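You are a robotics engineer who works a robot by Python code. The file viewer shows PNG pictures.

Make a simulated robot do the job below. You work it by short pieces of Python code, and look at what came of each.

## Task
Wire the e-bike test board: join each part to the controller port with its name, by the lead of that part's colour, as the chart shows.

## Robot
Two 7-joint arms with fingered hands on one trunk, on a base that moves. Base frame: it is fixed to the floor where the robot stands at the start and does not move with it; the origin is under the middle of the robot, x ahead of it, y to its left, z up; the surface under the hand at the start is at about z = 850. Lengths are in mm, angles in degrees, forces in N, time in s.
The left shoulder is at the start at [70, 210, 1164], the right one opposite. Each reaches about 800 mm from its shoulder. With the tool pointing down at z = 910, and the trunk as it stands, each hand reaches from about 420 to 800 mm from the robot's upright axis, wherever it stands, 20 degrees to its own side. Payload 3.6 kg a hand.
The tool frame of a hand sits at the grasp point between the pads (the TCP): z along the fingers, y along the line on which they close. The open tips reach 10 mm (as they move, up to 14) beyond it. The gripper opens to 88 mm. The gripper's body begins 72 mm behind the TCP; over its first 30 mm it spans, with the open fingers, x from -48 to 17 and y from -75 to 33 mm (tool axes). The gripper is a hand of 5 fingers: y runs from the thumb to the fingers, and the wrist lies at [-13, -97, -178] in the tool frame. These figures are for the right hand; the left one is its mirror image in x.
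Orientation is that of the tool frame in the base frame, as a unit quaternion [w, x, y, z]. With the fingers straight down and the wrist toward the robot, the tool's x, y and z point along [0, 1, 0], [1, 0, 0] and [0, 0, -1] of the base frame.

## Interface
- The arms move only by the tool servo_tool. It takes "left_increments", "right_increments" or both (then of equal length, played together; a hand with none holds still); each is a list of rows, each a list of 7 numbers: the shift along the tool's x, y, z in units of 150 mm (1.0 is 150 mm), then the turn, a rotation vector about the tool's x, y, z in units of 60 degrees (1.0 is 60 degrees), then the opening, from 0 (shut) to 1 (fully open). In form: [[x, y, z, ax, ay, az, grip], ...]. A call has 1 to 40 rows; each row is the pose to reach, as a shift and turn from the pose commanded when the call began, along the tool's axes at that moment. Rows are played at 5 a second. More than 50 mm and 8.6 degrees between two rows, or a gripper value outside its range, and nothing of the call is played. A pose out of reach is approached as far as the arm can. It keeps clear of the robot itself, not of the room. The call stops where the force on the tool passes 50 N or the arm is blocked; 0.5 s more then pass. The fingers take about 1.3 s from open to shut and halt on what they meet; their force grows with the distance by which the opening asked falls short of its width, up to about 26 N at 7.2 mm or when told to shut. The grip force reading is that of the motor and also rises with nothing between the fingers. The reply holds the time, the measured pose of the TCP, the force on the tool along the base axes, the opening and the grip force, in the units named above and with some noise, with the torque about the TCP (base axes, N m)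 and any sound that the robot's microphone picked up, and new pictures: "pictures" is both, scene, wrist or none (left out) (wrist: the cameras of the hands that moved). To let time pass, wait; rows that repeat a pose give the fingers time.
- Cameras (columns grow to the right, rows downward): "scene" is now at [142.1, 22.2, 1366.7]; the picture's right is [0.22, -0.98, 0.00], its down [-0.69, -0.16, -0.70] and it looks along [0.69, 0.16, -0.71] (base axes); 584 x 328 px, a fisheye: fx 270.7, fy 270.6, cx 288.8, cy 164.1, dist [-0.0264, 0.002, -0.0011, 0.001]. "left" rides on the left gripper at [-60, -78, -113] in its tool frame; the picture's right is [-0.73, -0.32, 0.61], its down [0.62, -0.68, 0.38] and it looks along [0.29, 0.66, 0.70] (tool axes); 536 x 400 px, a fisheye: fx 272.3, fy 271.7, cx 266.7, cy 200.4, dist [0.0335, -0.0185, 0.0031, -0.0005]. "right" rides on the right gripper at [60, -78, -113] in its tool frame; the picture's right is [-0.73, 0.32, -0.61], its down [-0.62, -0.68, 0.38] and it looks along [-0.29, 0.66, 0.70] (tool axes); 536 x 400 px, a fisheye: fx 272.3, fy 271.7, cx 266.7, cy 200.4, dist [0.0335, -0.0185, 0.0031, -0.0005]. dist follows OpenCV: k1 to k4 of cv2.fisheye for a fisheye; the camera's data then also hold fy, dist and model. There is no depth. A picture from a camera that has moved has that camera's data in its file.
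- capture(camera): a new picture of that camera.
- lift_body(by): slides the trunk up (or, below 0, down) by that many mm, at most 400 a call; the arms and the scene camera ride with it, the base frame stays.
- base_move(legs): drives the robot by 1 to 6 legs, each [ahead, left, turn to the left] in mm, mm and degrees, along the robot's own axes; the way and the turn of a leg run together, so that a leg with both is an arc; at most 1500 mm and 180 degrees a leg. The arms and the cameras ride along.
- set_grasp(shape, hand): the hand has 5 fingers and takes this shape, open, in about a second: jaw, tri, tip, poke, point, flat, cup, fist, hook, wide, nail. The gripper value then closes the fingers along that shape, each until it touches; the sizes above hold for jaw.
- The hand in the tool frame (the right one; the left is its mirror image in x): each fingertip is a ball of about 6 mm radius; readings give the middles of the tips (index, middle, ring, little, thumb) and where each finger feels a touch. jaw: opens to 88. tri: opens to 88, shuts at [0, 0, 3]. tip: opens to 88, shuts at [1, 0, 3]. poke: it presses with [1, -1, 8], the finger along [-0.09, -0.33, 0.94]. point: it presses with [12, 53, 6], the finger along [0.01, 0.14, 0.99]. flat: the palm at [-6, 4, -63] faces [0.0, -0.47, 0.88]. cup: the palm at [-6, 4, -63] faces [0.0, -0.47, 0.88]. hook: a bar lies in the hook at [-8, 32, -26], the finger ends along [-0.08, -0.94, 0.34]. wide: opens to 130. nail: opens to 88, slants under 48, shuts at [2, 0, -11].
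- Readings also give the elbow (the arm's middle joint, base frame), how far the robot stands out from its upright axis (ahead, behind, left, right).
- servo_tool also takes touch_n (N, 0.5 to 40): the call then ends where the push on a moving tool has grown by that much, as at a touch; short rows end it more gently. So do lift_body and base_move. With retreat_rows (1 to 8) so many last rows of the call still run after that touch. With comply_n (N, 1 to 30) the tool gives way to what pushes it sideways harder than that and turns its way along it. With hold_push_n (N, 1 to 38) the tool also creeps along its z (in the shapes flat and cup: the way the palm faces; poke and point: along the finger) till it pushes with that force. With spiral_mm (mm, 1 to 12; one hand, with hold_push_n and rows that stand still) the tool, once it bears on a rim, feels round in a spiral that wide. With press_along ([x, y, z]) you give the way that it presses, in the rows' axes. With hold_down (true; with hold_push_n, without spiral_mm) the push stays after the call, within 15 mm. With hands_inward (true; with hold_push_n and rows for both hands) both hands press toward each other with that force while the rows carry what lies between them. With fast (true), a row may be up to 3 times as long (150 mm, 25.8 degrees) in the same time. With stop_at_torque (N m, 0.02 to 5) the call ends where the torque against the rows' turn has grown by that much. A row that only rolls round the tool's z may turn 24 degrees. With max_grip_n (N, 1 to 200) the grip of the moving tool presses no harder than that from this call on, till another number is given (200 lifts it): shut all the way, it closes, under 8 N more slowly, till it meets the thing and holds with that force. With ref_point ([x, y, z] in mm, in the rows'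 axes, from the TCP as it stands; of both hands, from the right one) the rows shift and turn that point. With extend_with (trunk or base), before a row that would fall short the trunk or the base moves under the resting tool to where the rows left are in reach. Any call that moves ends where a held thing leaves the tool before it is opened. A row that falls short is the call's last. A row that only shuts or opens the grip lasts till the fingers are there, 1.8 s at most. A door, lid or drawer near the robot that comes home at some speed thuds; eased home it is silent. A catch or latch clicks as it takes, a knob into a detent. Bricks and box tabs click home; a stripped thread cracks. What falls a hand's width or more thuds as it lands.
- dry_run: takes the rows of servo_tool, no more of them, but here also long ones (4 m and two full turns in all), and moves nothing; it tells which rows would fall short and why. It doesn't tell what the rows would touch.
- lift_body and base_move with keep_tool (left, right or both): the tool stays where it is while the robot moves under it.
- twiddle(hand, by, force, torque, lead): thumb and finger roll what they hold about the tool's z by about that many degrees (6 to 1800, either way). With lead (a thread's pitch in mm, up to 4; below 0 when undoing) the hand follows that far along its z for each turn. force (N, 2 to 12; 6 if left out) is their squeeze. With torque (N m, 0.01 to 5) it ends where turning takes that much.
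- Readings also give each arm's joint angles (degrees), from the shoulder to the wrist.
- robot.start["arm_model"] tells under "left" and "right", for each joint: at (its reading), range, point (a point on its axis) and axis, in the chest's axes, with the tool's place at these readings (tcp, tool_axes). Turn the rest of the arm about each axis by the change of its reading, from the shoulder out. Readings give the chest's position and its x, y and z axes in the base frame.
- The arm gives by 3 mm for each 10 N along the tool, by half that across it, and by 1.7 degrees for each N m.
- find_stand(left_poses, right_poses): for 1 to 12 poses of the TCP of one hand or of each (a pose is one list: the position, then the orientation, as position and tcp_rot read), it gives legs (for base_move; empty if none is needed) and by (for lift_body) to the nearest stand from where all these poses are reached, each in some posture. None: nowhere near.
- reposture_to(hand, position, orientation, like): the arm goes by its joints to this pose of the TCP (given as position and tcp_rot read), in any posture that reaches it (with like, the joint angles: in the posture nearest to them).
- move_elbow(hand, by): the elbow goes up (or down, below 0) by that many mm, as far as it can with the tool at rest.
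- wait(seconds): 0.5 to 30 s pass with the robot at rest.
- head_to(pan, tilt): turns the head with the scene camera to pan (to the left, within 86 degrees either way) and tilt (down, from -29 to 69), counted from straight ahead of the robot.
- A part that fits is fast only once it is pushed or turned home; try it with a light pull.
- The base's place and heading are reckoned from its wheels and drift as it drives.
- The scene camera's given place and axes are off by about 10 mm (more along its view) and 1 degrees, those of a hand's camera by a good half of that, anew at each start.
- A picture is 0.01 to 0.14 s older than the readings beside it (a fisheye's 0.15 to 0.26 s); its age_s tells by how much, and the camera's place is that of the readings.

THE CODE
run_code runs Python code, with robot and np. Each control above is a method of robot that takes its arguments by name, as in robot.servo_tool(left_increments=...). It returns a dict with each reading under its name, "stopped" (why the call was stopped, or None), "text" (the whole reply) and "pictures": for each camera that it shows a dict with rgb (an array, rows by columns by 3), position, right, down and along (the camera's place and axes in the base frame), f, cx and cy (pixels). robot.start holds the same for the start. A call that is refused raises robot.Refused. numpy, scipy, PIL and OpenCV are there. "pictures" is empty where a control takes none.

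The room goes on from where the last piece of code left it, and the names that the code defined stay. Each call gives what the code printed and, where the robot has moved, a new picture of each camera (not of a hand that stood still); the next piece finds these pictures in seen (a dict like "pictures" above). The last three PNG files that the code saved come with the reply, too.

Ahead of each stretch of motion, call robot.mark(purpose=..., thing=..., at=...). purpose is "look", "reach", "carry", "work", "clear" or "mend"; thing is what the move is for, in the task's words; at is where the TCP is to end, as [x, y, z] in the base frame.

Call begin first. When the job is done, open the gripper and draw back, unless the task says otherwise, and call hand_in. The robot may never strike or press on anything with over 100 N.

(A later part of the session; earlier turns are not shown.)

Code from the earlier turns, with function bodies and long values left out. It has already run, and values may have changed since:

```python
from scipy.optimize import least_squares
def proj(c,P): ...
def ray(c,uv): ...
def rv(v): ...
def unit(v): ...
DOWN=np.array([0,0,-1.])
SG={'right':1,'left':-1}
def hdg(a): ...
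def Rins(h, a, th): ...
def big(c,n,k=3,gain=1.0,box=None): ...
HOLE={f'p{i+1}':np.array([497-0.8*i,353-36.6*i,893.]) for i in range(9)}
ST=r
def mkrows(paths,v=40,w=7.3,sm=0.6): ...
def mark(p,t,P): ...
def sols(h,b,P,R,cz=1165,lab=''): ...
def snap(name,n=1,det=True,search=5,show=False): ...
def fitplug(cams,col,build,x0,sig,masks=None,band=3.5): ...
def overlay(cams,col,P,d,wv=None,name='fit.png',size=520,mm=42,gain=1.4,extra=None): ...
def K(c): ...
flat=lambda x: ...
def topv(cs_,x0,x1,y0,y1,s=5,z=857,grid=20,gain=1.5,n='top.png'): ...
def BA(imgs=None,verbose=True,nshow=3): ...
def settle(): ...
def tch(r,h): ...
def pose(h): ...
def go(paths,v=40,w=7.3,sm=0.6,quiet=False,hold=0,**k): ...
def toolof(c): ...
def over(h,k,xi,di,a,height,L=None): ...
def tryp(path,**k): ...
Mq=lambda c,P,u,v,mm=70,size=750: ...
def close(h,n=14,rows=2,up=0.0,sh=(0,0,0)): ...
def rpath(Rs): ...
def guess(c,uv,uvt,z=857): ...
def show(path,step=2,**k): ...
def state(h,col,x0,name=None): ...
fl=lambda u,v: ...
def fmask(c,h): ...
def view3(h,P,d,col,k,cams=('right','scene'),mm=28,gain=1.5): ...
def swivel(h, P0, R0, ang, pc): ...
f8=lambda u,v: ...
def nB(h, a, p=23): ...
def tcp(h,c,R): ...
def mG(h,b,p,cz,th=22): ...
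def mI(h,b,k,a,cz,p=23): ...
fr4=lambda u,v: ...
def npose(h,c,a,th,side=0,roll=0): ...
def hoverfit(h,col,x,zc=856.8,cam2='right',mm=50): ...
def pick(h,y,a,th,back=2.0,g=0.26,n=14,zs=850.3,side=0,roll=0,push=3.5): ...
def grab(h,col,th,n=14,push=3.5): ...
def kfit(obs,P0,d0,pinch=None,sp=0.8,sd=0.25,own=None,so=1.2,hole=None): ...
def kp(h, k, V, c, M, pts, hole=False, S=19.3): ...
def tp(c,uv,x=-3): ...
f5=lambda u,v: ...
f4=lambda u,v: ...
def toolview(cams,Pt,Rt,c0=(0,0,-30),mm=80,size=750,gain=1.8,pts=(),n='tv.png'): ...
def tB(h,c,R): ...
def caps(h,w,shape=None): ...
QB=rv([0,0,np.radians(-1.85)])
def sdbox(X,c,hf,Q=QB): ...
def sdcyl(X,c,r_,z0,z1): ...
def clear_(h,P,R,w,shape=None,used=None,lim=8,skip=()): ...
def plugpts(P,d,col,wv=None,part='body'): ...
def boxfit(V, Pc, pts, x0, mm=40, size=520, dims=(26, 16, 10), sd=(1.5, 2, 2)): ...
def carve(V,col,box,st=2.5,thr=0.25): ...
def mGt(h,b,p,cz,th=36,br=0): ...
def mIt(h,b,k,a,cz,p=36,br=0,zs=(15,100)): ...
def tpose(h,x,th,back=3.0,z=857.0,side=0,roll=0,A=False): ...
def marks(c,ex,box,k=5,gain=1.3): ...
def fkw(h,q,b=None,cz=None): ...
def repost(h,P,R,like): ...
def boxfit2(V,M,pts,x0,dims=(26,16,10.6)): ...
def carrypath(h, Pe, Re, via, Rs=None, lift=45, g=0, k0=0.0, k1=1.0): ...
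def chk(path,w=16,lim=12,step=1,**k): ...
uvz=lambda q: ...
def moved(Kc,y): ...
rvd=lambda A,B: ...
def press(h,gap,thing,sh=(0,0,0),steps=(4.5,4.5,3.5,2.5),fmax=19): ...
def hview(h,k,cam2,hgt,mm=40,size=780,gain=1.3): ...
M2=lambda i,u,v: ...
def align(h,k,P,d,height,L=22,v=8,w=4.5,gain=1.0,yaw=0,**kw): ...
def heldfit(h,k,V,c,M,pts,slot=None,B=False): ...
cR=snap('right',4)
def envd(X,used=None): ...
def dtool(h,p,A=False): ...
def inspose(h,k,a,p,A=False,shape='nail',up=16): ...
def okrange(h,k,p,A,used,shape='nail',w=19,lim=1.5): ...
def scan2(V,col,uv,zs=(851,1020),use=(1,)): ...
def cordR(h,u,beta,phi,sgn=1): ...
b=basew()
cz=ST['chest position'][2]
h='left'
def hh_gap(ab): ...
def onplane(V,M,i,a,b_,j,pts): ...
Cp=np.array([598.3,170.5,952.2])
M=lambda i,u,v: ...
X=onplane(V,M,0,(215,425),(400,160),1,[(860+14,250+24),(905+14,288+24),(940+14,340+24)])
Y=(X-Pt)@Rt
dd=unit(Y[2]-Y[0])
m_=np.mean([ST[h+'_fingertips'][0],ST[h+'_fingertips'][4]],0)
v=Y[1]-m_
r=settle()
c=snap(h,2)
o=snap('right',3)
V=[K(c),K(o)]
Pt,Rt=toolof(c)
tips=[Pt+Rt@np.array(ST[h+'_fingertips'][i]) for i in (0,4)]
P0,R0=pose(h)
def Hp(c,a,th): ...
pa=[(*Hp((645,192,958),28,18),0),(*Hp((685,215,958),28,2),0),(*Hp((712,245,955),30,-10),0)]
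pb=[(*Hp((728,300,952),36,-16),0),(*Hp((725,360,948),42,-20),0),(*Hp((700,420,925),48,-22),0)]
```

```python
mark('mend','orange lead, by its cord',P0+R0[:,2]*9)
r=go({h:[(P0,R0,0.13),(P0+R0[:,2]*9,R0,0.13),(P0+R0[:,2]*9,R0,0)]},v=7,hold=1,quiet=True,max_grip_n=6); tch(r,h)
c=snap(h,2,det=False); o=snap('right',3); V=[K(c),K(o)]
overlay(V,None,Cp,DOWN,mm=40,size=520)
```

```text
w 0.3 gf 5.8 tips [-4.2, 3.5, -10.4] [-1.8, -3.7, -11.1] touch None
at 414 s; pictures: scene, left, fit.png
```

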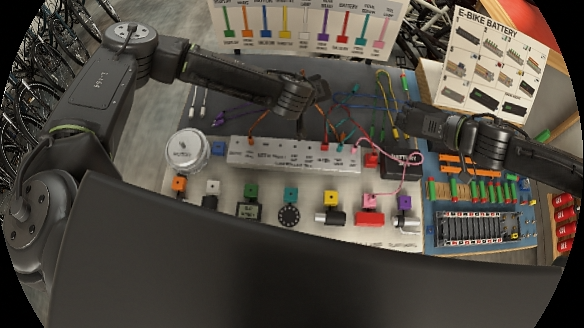

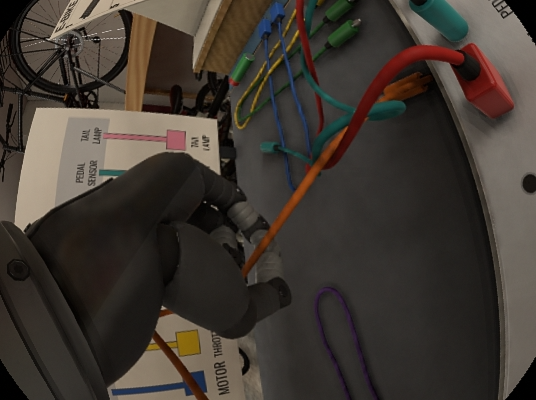

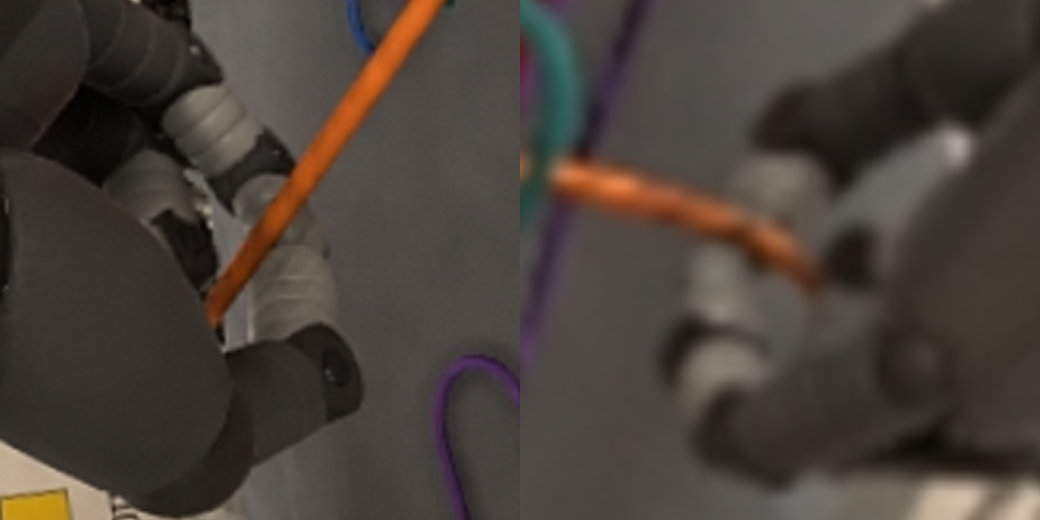

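```python
mark('work','orange lead, drawn out of the teal coil',pb[-1][0])
r=go({h:pa},v=20); settle()
c=snap(h,2); o=snap('right',3); cS=snap('scene',4); V=[K(c),K(o),K(cS)]
overlay(V[:2],None,np.array([600,170,920.]),DOWN,mm=150,size=760,gain=1.7)
```

```text
t 416.5 stopped: None | base [73.5, 200.3, -10.6] chest z 1318.8
  >> left joints allow a turn about the tool's z of [20.0, -20.0]
  left [712.   243.67 935.7 ] F [-1.5, -0.7, -0.2] w 0.3 gf 6.1 q [  73   31 -101   56  125  -38  -44]
at 419 s; pictures: scene, left, fit.png
```

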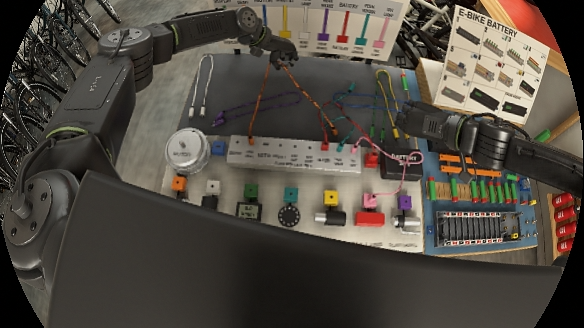

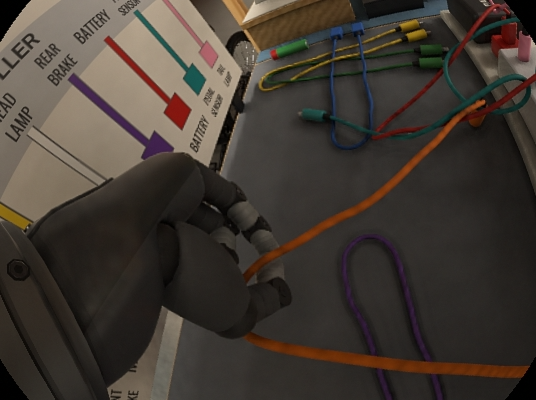

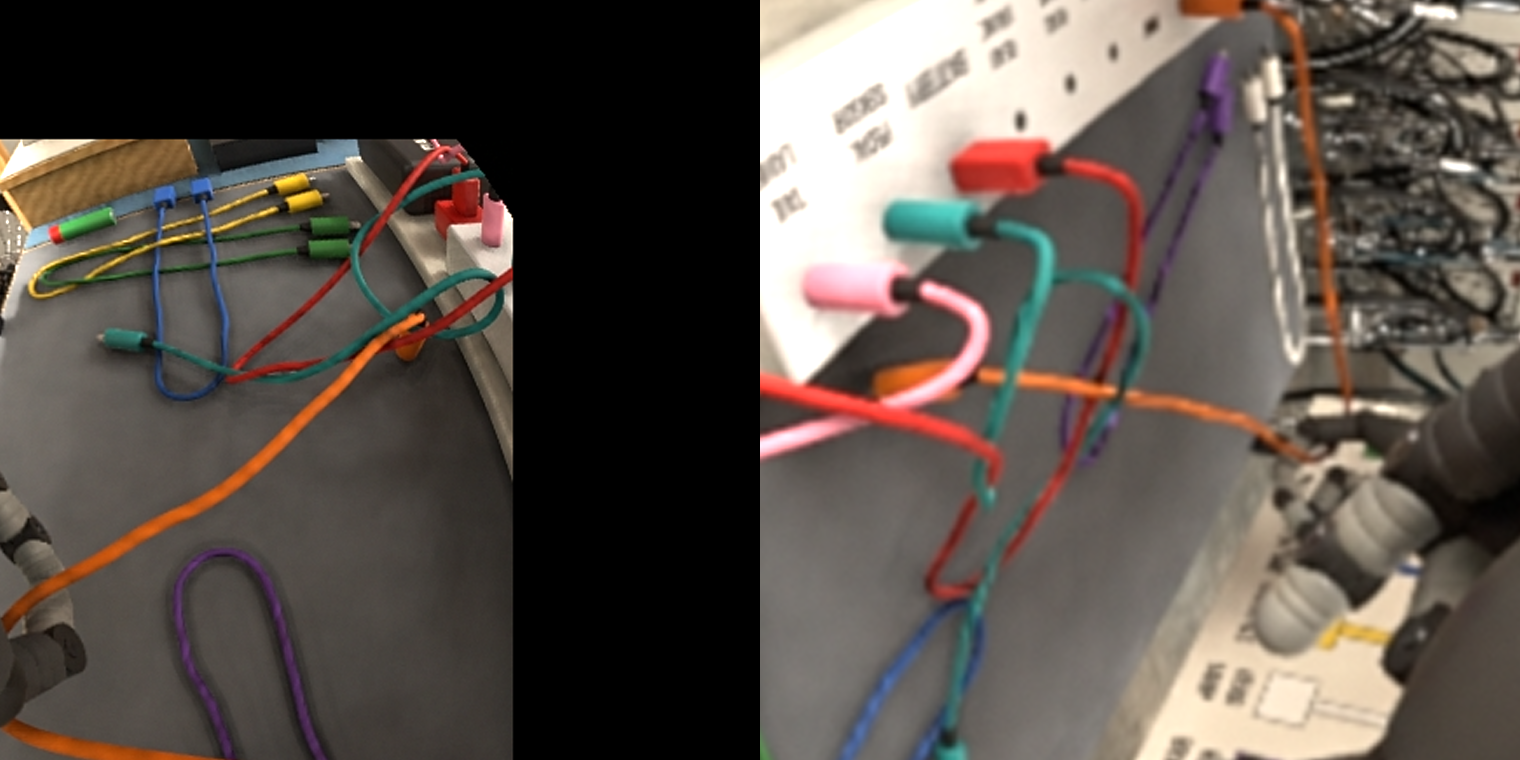

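```python
pb=[(*Hp((720,300,955),36,-16),0),(*Hp((716,355,955),42,-20),0)]
r=go({h:pb},v=12,touch_n=3); settle()
c=snap(h,2); o=snap('right',3); V=[K(c),K(o)]
overlay(V[:2],None,np.array([590,160,910.]),DOWN,mm=120,size=760,gain=1.7)
```

```text
t 425.8 stopped: None | base [73.5, 200.2, -10.6] chest z 1318.3
  >> left joints allow a turn about the tool's z of [20.0, -130.0]
  left [713.84 351.4  936.29] F [-2.0, -1.8, -0.5] w 0.3 gf 5.6 q [ 69  42 -96  51 137 -46 -49]
at 427 s; pictures: scene, left, fit.png
```

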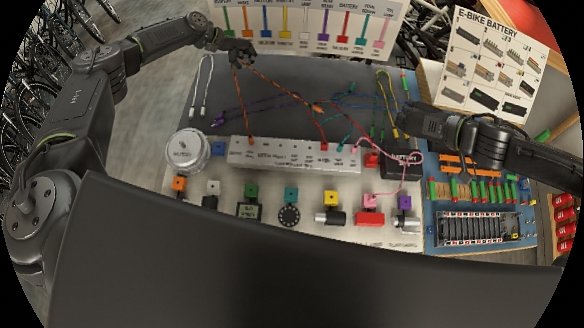

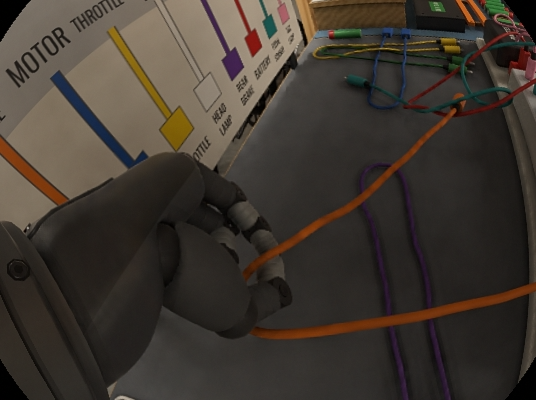

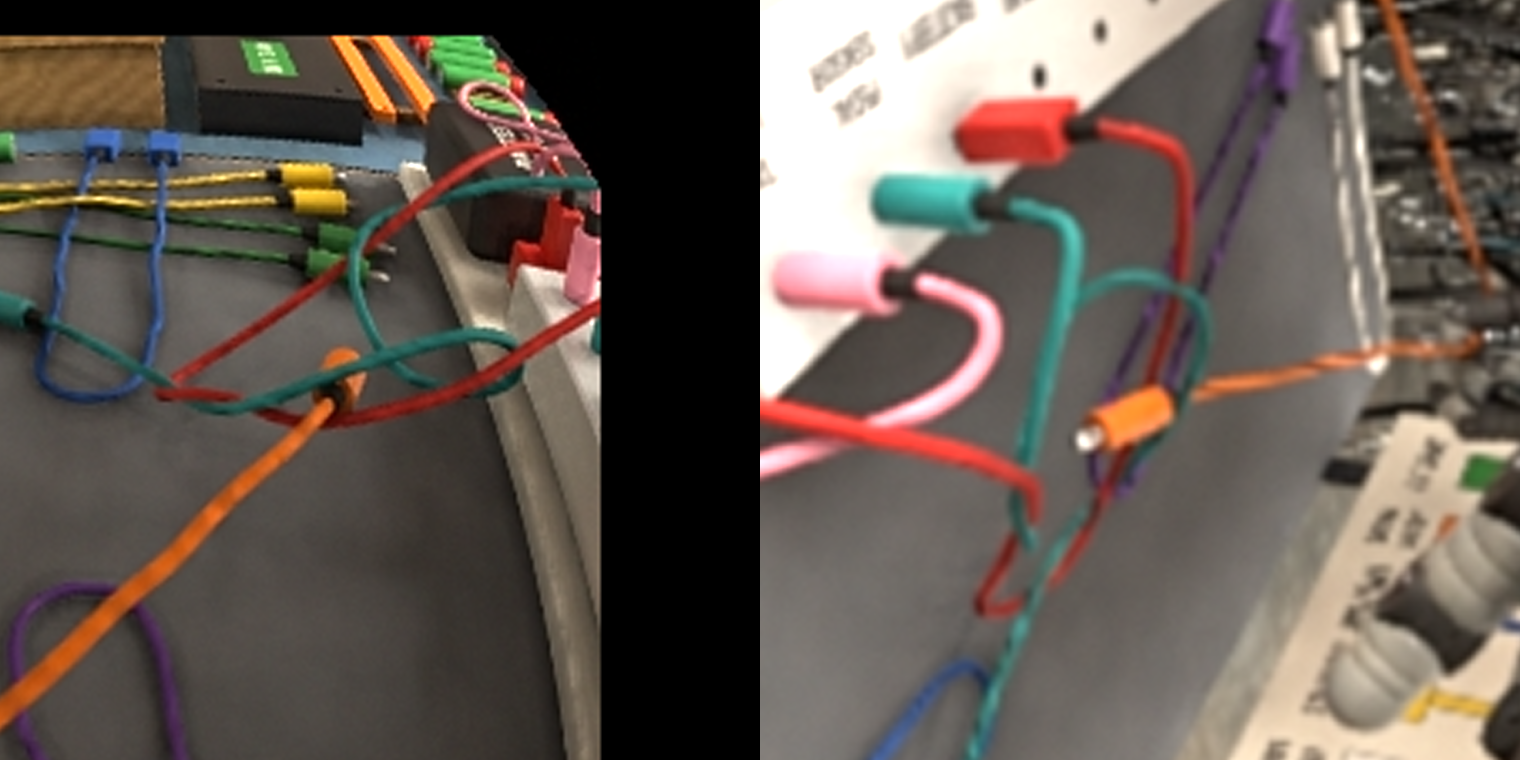

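```python
r=go({h:[(*Hp((695,412,945),47,-21),0)]},v=12,touch_n=3); settle()
c=snap(h,2); o=snap('right',3); V=[K(c),K(o)]
overlay(V[:2],None,np.array([600,180,900.]),DOWN,mm=120,size=760,gain=1.7)
```

```text
t 432.5 stopped: None | base [73.5, 200.3, -10.6] chest z 1318.3
  >> left joints allow a turn about the tool's z of [20.0, -30.0]
  left [693.2  407.19 926.76] F [-0.9, 0.3, -0.7] w 0.3 gf 6.1 q [ 65  51 -94  57 137 -44 -48]
at 433 s; pictures: scene, left, fit.png
```

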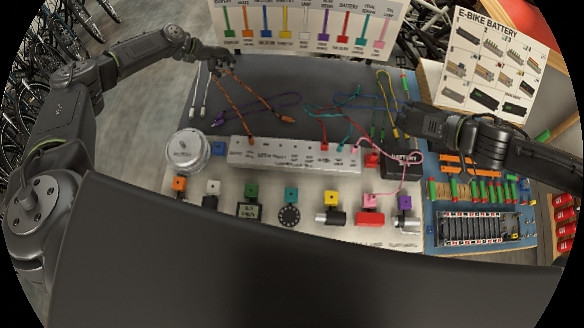

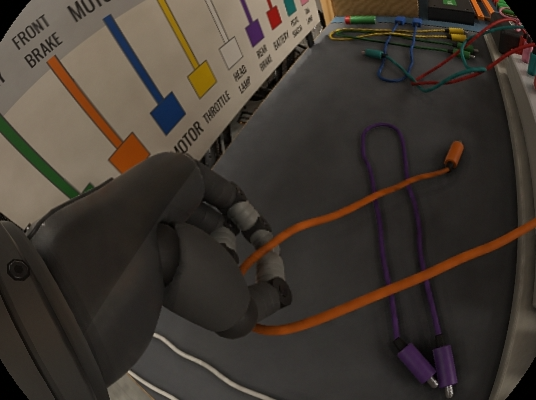

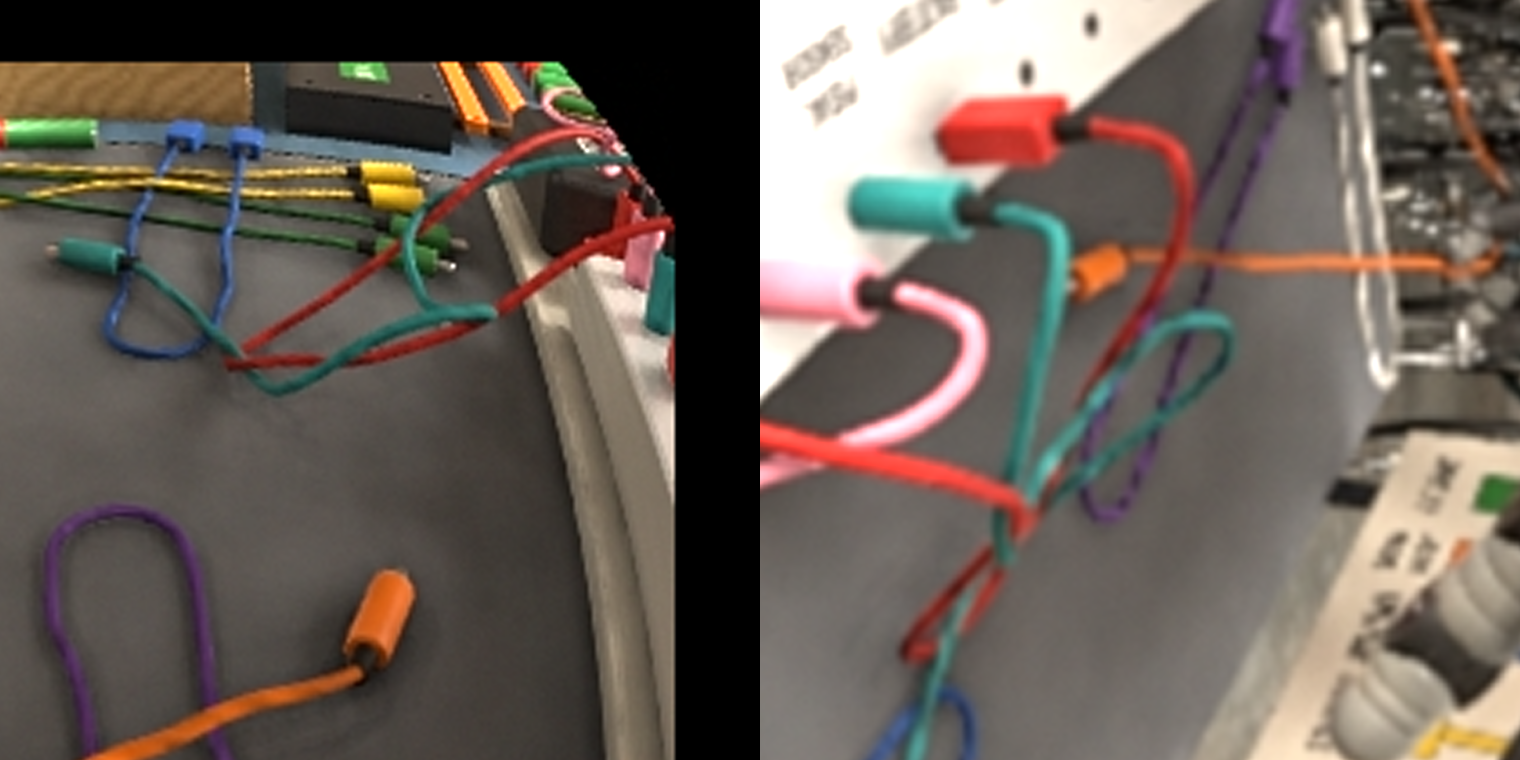

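```python
P0,R0=pose(h); Pa=P0-12*hdg(47)+R0[:,1]*10+[0,0,-8]
mark('clear','orange cord',Pa+[0,0,70])
r=go({h:[(P0-10*hdg(47)+[0,0,-8],R0,0.1),(Pa,R0,0.62),(Pa-R0[:,2]*30-8*hdg(47)+[0,0,15],R0,0.62),(Pa-R0[:,2]*30-30*hdg(55)+[0,0,55],R0,0.62)]},v=16); settle()
c=snap(h,2); o=snap('right',3); cS=snap('scene',4); BA(verbose=False); big(c,'l.png',k=2.5,gain=1.6)
```

```text
t 436.1 stopped: None | base [73.5, 200.3, -10.6] chest z 1320.4
  >> left joints allow a turn about the tool's z of [40.0, -130.0]
  left [ 682.83  374.59 1001.95] F [0.3, 0.7, 1.2] w 55.0 gf 0.1 q [  78   57 -101   75  129  -41  -32]
at 437 s; pictures: scene, left, l.png
```

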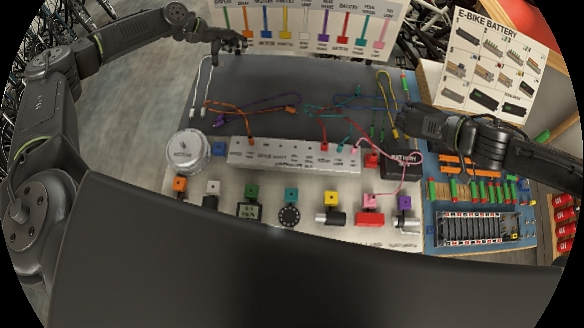

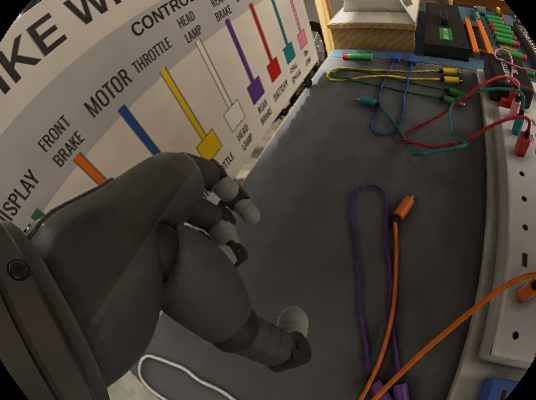

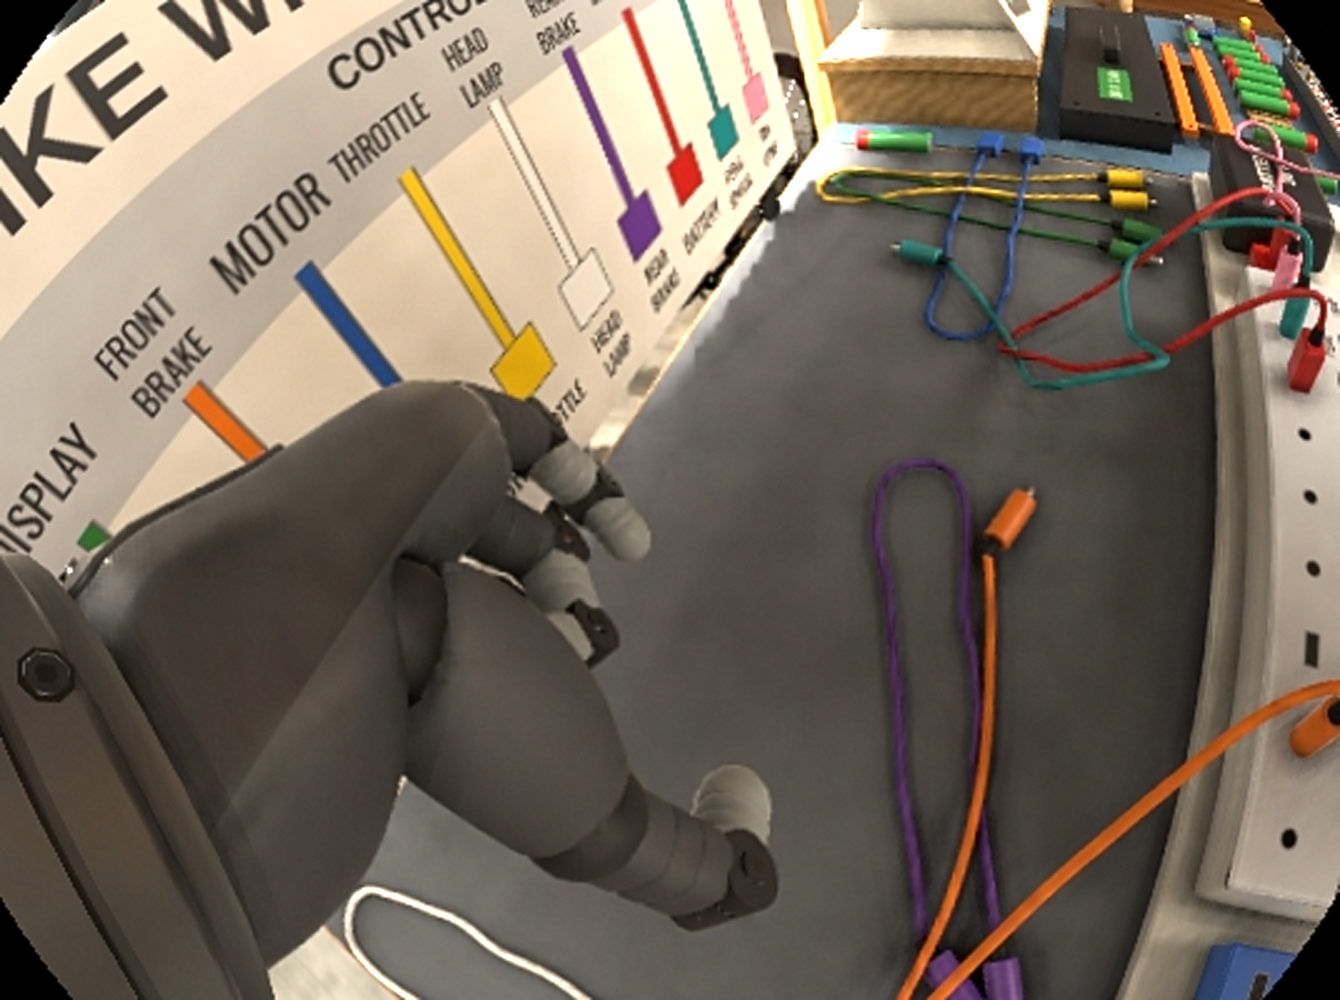

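```python
x=guess(c,np.array([1010,518])/2.5,np.array([1030,492])/2.5); print(x)
x,e=fitplug([K(c),K(cS)],'orange',flat,x,(3,3,0.2,8)); print(x,e); xo=x.copy()
overlay([K(c),K(cS)],'orange',*flat(x),mm=55,size=560)
topv([cS],500,820,-200,560,s=2,grid=50,n='top.png',gain=1.6)
Pg,Rg_=npose(h,np.r_[x[:2],857]-3*hdg(x[3]),x[3],25); print(clear_(h,Pg,Rg_,23)); sols(h,b,Pg,Rg_,cz,'grasp')
```

```text
[628.75 224.44 856.8  247.66]
[628.61 224.27 856.95 250.81] 0.12800034614213004
[(0.3, 'mat', 'th1')]
grasp | m 34 q [  41   38  -74   78 -130   24 -135] E [ 244  375 -189] | m 60 q [ 49  39 -87  78  47 -19  56] E [ 262  379 -167]
at 437 s; pictures: fit.png, top.png
```

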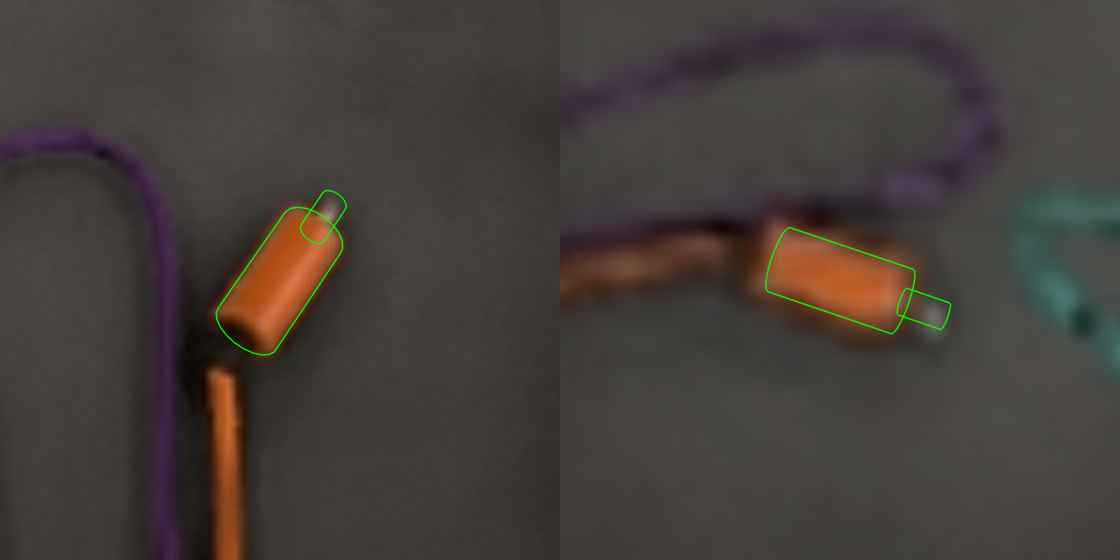

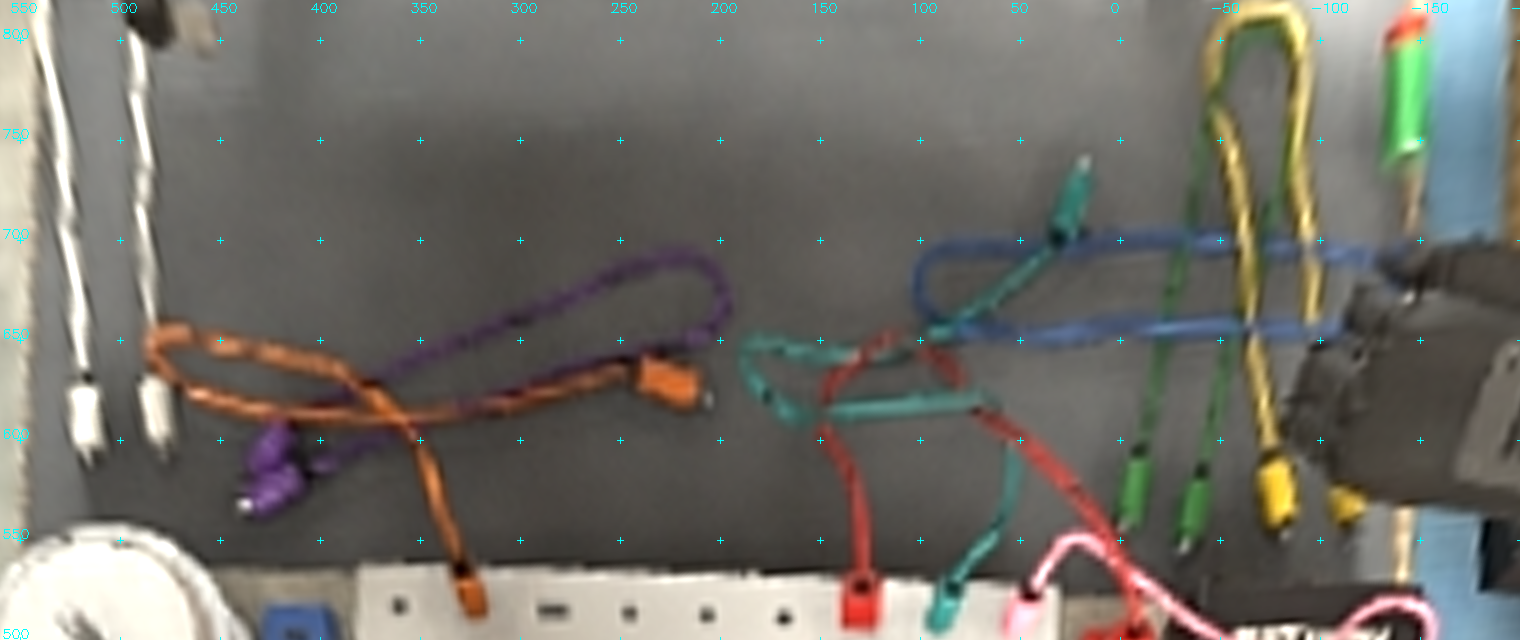

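```python
P0,R0=pose(h); F,a_=rpath([R0,Rg_]); Ph,_=npose(h,np.r_[x[:2],857+18]-3*hdg(x[3]),x[3],25)
path={h:[(np.array([655,290,985]),F(0.7),0.35),(Ph+[0,8,55],Rg_,0.26),(Ph,Rg_,0.26)]}
mark('reach','orange lead, free plug',Pg)
if tryp(path,v=30): r=go(path,v=30); y,c,o=hoverfit(h,'orange',x)
Pt,Rt=toolof(c); tips=[Pt+Rt@np.array(ST[h+'_fingertips'][i])-[0,0,18] for i in (0,4)]
overlay([K(c)],'orange',*flat(y),mm=40,size=700,gain=1.8,extra=tips+[e+6.2*hdg(a) for e in tips for a in range(0,360,30)],name='b.png')
```

```text
11 rows every row is in reach
t 439.2 stopped: None | base [73.5, 200.3, -10.6] chest z 1321.1
  >> left joints allow a turn about the tool's z of [80.0, -130.0]
  left [630.31 223.98 864.86] F [0.5, 0.6, -0.6] w 23.8 gf 0.1 q [  58   41 -100   83   37  -17   76]
fit [628.72 226.2  857.23 251.23] e 0.16 -> [629.87 225.3  856.8  251.23] was [628.61 224.27 856.95 250.81] dP [ 1.65 -1.28 -0.61]
at 440 s; pictures: scene, left, fit.png, b.png
```

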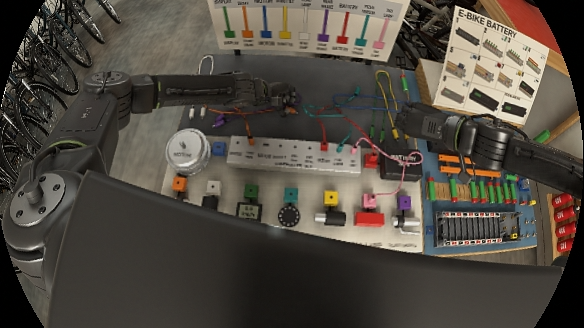

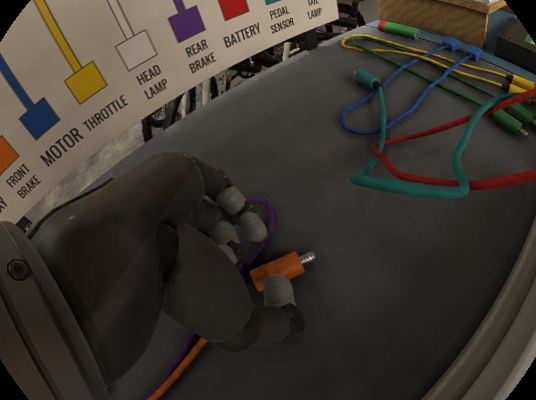

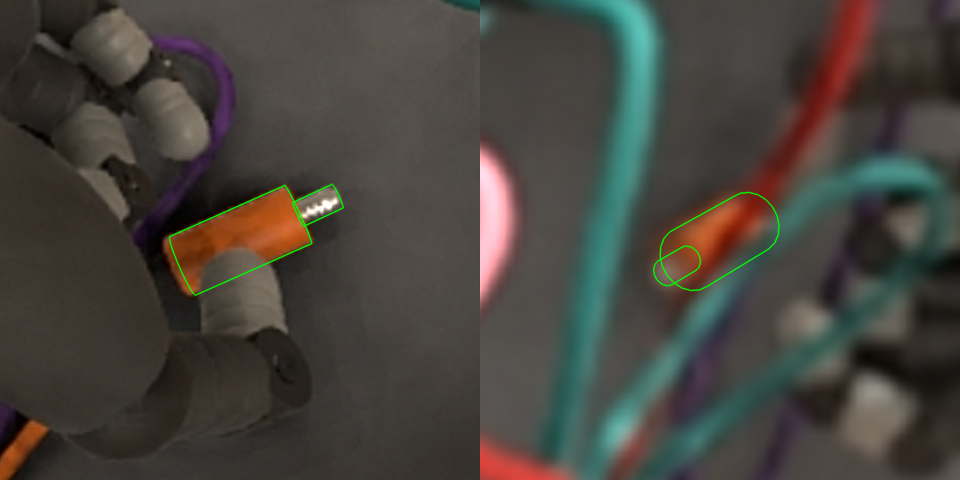

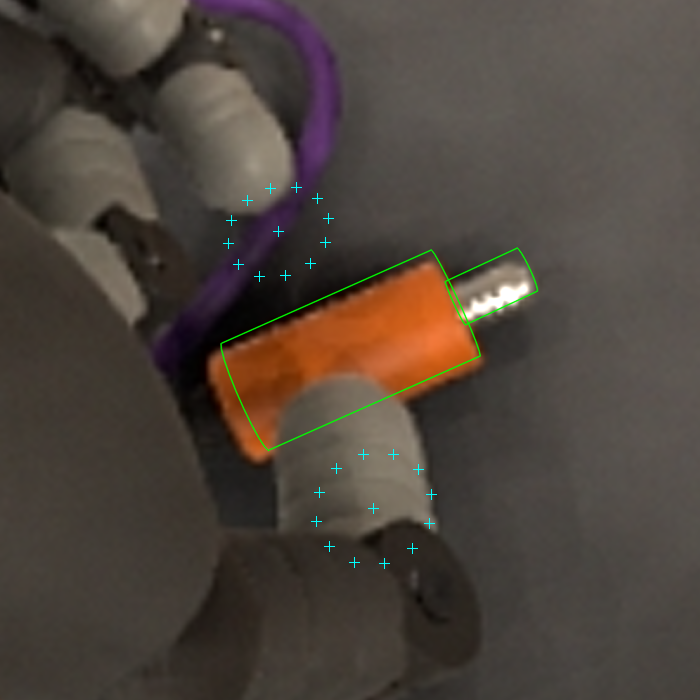

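```python
Pg,Rg_=pick(h,y,y[3],25,back=3.5,side=-3.2); xi,di=grab(h,'orange',25)
```

```text
t 441.6 stopped: stopped in row 6 (left hand): the force on the tool changed by as much as was asked; the commanded pose now lies on the row's line, as far along as the tool got | base [73.5, 200.3, -10.6] chest z 1321.0
  >> left_touch [None, None, None, None, [1.8, -14.6, -4.8]]
  >> left joints allow a turn about the tool's z of [70.0, -130.0]
  >> stopped in row 6 (left hand) the force on the tool changed by as much as was asked; the commanded pose now lies on the row's line, as far along as the tool got
  left [627.86 226.78 846.2 ] F [-0.7, -0.2, 1.3] w 22.6 gf 0.1 q [ 55  40 -98  80  35 -16  76]
  down: stopped in row 6 (left pinch z 857.0 F [-0.7, -0.2, 1.3] touch [None, None, None, None, [1.8, -14.6, -4.8]]
   w 8.3 gf 14.2 tips [-2.9, 7.1, -10.5] [-1.5, -12.8, -11.6] touch [[-1.6, 4.1, -10.6], None, None, None, [-2.2, -8.5, -12.1]]
   F [1.6, -1.2, 2.4] None [628.36 227.09 845.1 ] t 443.1
  xi [-6.23 -2.32 -9.92 25.5  -5.56] out -0.1 along 3.5 w 7.8 touch [[-4.4, 5.0, -11.6], [-3.4, -7.5, -10.1]]
at 444 s; pictures: scene, left, fit.png
```

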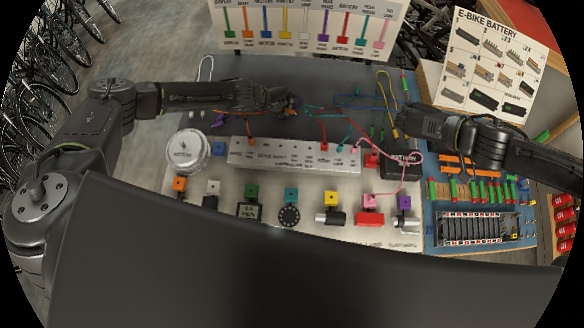

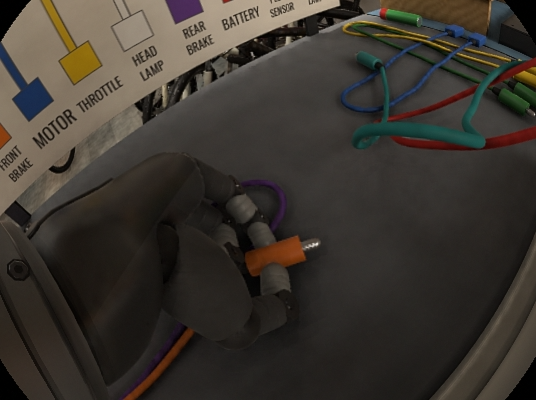

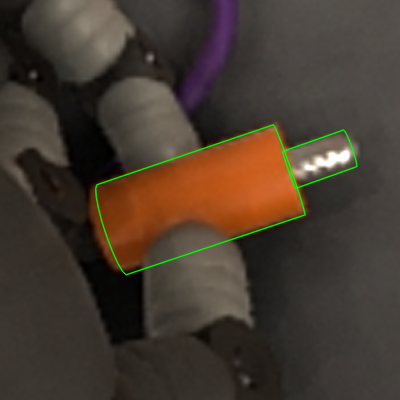

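```python
xi0,di0=xi.copy(),di.copy(); di=unit(di+[0,0.04,-0.04])
Pe,Re=over(h,'orange',xi,di,-30,16); print(Pe,clear_(h,Pe-[0,0,25],Re,19,lim=12))
path,a_=carrypath(h,Pe,Re,[(600,300,985),(500,420,1020),(405,485,995)],lift=45,k1=0.88); print(a_)
Pr,Rr=pose('right'); pr=[(np.array([480,110,1045.]),rv([0,0,np.radians(28)])@Rr,0.27)]
chk({h:path},v=28,w=6,step=2); tryp({h:path,'right':pr},v=28,w=6)
rows,ab=mkrows({h:path,'right':pr},v=28,w=6); print(hh_gap(ab))
def incam(h,P,R,X):
    A_=np.array([[-.73,.32,-.61],[-.62,-.68,.38],[-.29,.66,.70]])*[SG[h],1,1]
    if h=='left': A_=np.array([[-.73,-.32,.61],[.62,-.68,.38],[.29,.66,.70]])
    c=dict(K(cR)); c.update(position=P+R@[60*SG[h],-78,-113],right=R@A_[0],down=R@A_[1],along=R@A_[2]); return np.round(proj(c,X)),np.round(np.linalg.norm(np.atleast_2d(X)-c['position'],axis=1))
print(incam('right',*pr[0][:2],np.array([HOLE['orange'],HOLE['p6'],[580,420,857]])))
```

```text
[393.49 488.52 924.92] [(9.1, 'part_orange', 'idx2'), (9.8, 'Sorange', 'th1')]
124.71504161546389
[628 227 861] m 58 chart 243 []
[624 240 906] m 52 chart 256 []
[612 268 943] m 41 chart 281 []
[600 297 979] m 33 chart 306 []
[574 332 994] m 26 chart 342 []
[ 544  368 1005] m 22 chart 378 []
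[ 513  404 1015] m 20 chart 999 []
[ 479  435 1014] m 22 chart 999 []
[ 440  461 1004] m 26 chart 999 []
[406 483 988] m 30 chart 999 []
[396 488 940] m -4 chart 999 []
[393 489 925] m 17 chart 999 []
24 rows every row is in reach
28 rows every row is in reach
[242, 237, 233, 235, 242, 249, 256, 264, 265, 264, 262, 261, 261, 263, 265, 269, 274, 279, 284, 290, 299, 310, 323, 334, 341, 350, 355, 356]
(array([[263.,  91.],
       [147., 193.],
       [230., 195.]]), array([546., 278., 520.]))
at 444 s; pictures: scene
```

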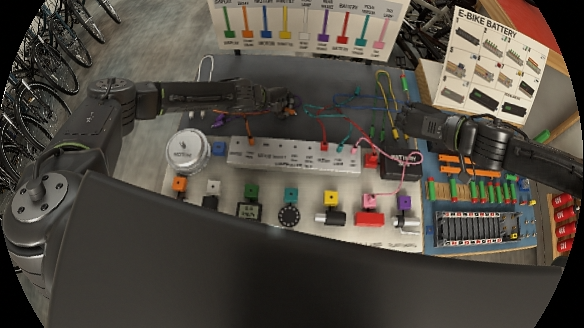

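```python
pr=[(np.array([478,60,1048.]),rv([0,0,np.radians(18)])@Rr,0.27),(np.array([470,235,1045.]),rv([0,0,np.radians(45)])@Rr,0.27)]
tryp({h:path+[(Pe-[0,0,30],Re,0)],'right':pr},v=28,w=6)
rows,ab=mkrows({h:path,'right':pr},v=28,w=6); print(hh_gap(ab)); print(incam('right',*pr[-1][:2],np.array([HOLE['orange'],HOLE['p6'],[580,420,857]])))
print(robot.dry_run(**mkrows({h:path+[(Pe-[0,0,30],Re,0)]},v=28,w=6)[0]).keys())
```

```text
29 rows every row is in reach
[241, 237, 231, 229, 230, 231, 233, 235, 236, 230, 225, 218, 213, 208, 206, 205, 206, 206, 206, 208, 211, 217, 223, 228, 233, 242, 246, 246]
(array([[236., 144.],
       [ 25., 237.],
       [179., 265.]]), array([450., 213., 424.]))
dict_keys(['stopped', 'text', 'every row is in reach', 'left fingertips at the last pose, as now bent (base frame)', 'pictures'])
at 444 s; pictures: scene
```

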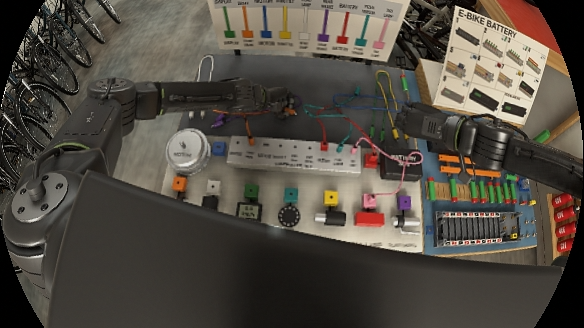

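```python
mark('carry','orange plug to the front brake socket',Pe-[0,0,25])
r=go({h:path,'right':pr},v=28,w=6)
Pt,Rt=pose(h); V,c,M=view3(h,Pt+Rt@xi[:3],Rt@di,'orange','orange',mm=35)
```

```text
t 450.6 stopped: None | base [73.5, 200.3, -10.6] chest z 1321.6
  >> left_touch [[-4.0, 5.3, -11.4], None, None, None, [-2.0, -7.7, -12.5]]
  >> left joints allow a turn about the tool's z of [120.0, -220.0]
  >> right joints allow a turn about the tool's z of [130.0, -60.0]
  left [393.86 489.11 924.97] F [-0.5, 0.8, -0.7] w 7.2 gf 14.4 q [-48  32  27 101 -56  72  -1]
  right [ 470.4   235.45 1044.91] F [-1.1, 0.4, -0.2] w 24.5 gf 0.1 q [ 102   16 -130  113   23    4    2]
   w 7.2 gf 14.0 tips [-4.5, 7.6, -11.0] [-1.1, -11.3, -12.4] touch [[-4.1, 5.1, -11.3], None, None, None, [-2.1, -7.4, -11.7]]
holes [0, 9, 11]
at 451 s; pictures: scene, right, left, fit.png
```

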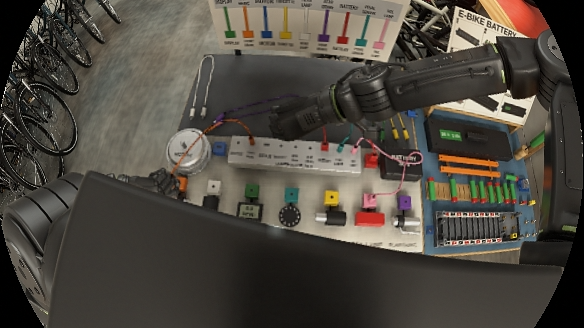

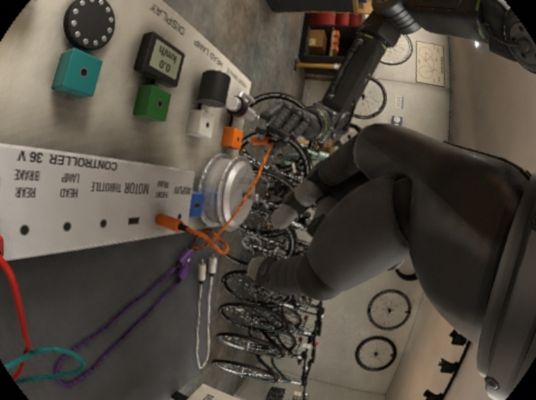

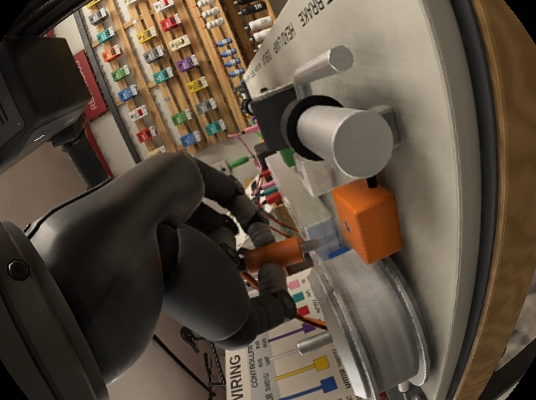

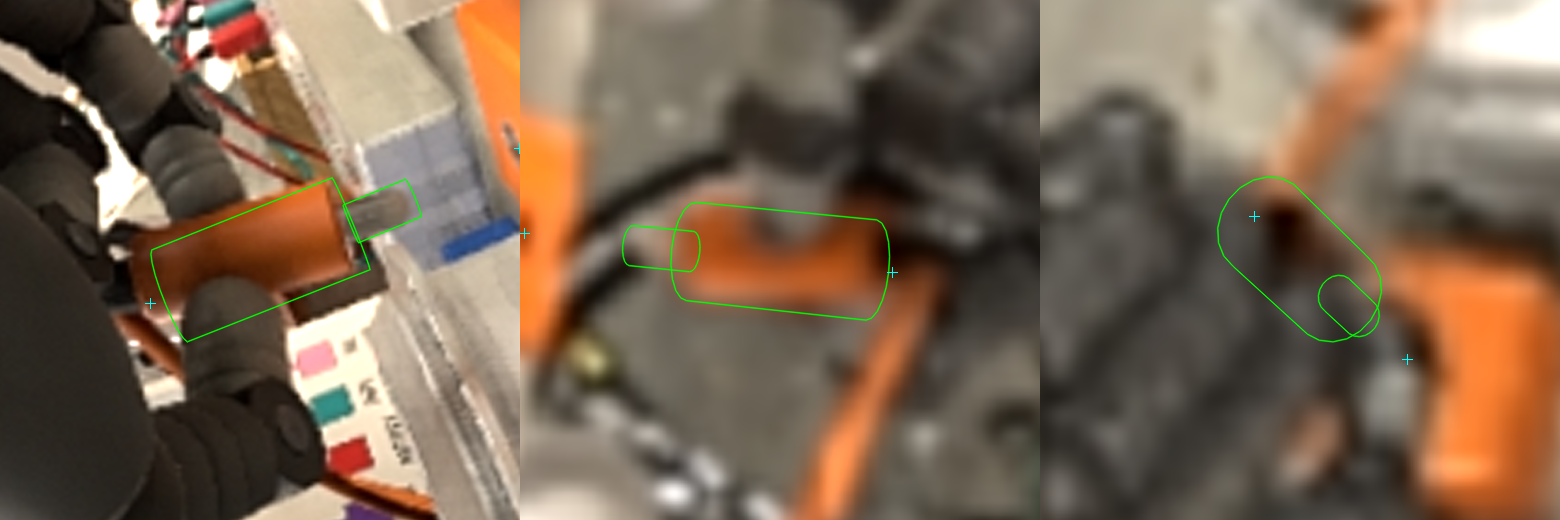

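```python
def hview(h,k,cam2,hgt,mm=40,size=780,gain=1.3):
    c=snap(h,3); o=snap(cam2,8); BA(verbose=False); V=[K(c),K(o)]; print(toolof(c)[0],pose(h)[0],list(c['obs']),len(o['obs']))
    Pc=HOLE[k]+[0,0,hgt]; ex=[HOLE[k]+QB@[i*2.6,j*6.3,-0.6] for i in (-1,1) for j in (-1,1)] if k in('p3','p7','red','blue') else [HOLE[k]-[0,0,0.6]]
    overlay(V,None,Pc,DOWN,mm=mm,size=size,extra=ex,gain=gain); return V,c,(lambda i,u,v:Mq(V[i],Pc,u-size*i,v,mm,size))
def rfit(h,k,V,c,M,pts,hole=None,hole2=None):
    # round plug: pts (tile,kind,u,v): 'e' pin end, 'p' pin centre, 'f' front face, 'r' rear face, 't' tail, 'a' on the axis
    Pt,Rt=toolof(c); T=[t for t in ST[h+'_touch'] if t is not None]; pc=Pt+Rt@((np.mean([ST[h+'_fingertips'][0],ST[h+'_fingertips'][4]],0)+np.mean([T[0],T[-1]],0))/2); dP=0.5*(pose(h)[0]-Pt)*(len(c['obs'])<3)
    S={'e':22.7,'p':18.2,'f':13.5,'r':-13.5,'t':-16.7}
    def res(y):
        P=y[:3]; d=unit([y[3],y[4],-1]); dl=y[5:8]; d2=y[8:11]; o=[y[3:5]/0.25,(dl-dP)/1.0,d2/0.5]
        for i,kd,u,v in pts:
            r=ray(V[i],M(i,u,v))[0]; C=V[i]['position']+(dl if i==0 else d2); sg=0.3 if i==0 else 0.5
            if kd=='a': o.append([(P-C)@unit(np.cross(r,d))/sg])
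            else: w=P+S[kd]*d-C; w=w-(w@r)*r; e=unit(d-(d@r)*r); o.append([w@e/(2*sg),w@np.cross(r,e)/sg])
        for i,q,sh in ((0,hole,dl),(1,hole2,d2)):
            if q is not None: r=ray(V[i],M(i,*q))[0]; w=HOLE[k]-[0,0,0.6]-V[i]['position']-sh; o.append((w-(w@r)*r)/0.3)
        v=pc+dl-P; v=v-(v@d)*d; ly=unit(Rt[:,1]-(Rt[:,1]@d)*d); o.append([v@ly/0.5,v@np.cross(d,ly)/1.2])
        return np.concatenate(o)
    s=least_squares(res,np.r_[pc,np.zeros(8)]); y=s.x; P=y[:3]; d=unit([y[3],y[4],-1]); dt=Rt.T@d
    print('centre',P-HOLE[k],'dir',d,'tip',P+22.5*d-HOLE[k],'res %.1f'%np.abs(s.fun[2:]).max(),'cam',y[5:8],'pitch %.0f side %.0f'%(np.degrees(np.arctan2(dt[2],abs(dt[0]))),np.degrees(np.arcsin(dt[1]))),'along %.1f'%((P-pc-y[5:8])@d))
    return P,d
V,c,M=hview(h,'orange','right',26,mm=38)
```

```text
[391.94 489.72 925.95] [394.1  489.56 925.01] [] 9
at 451 s; pictures: fit.png
```

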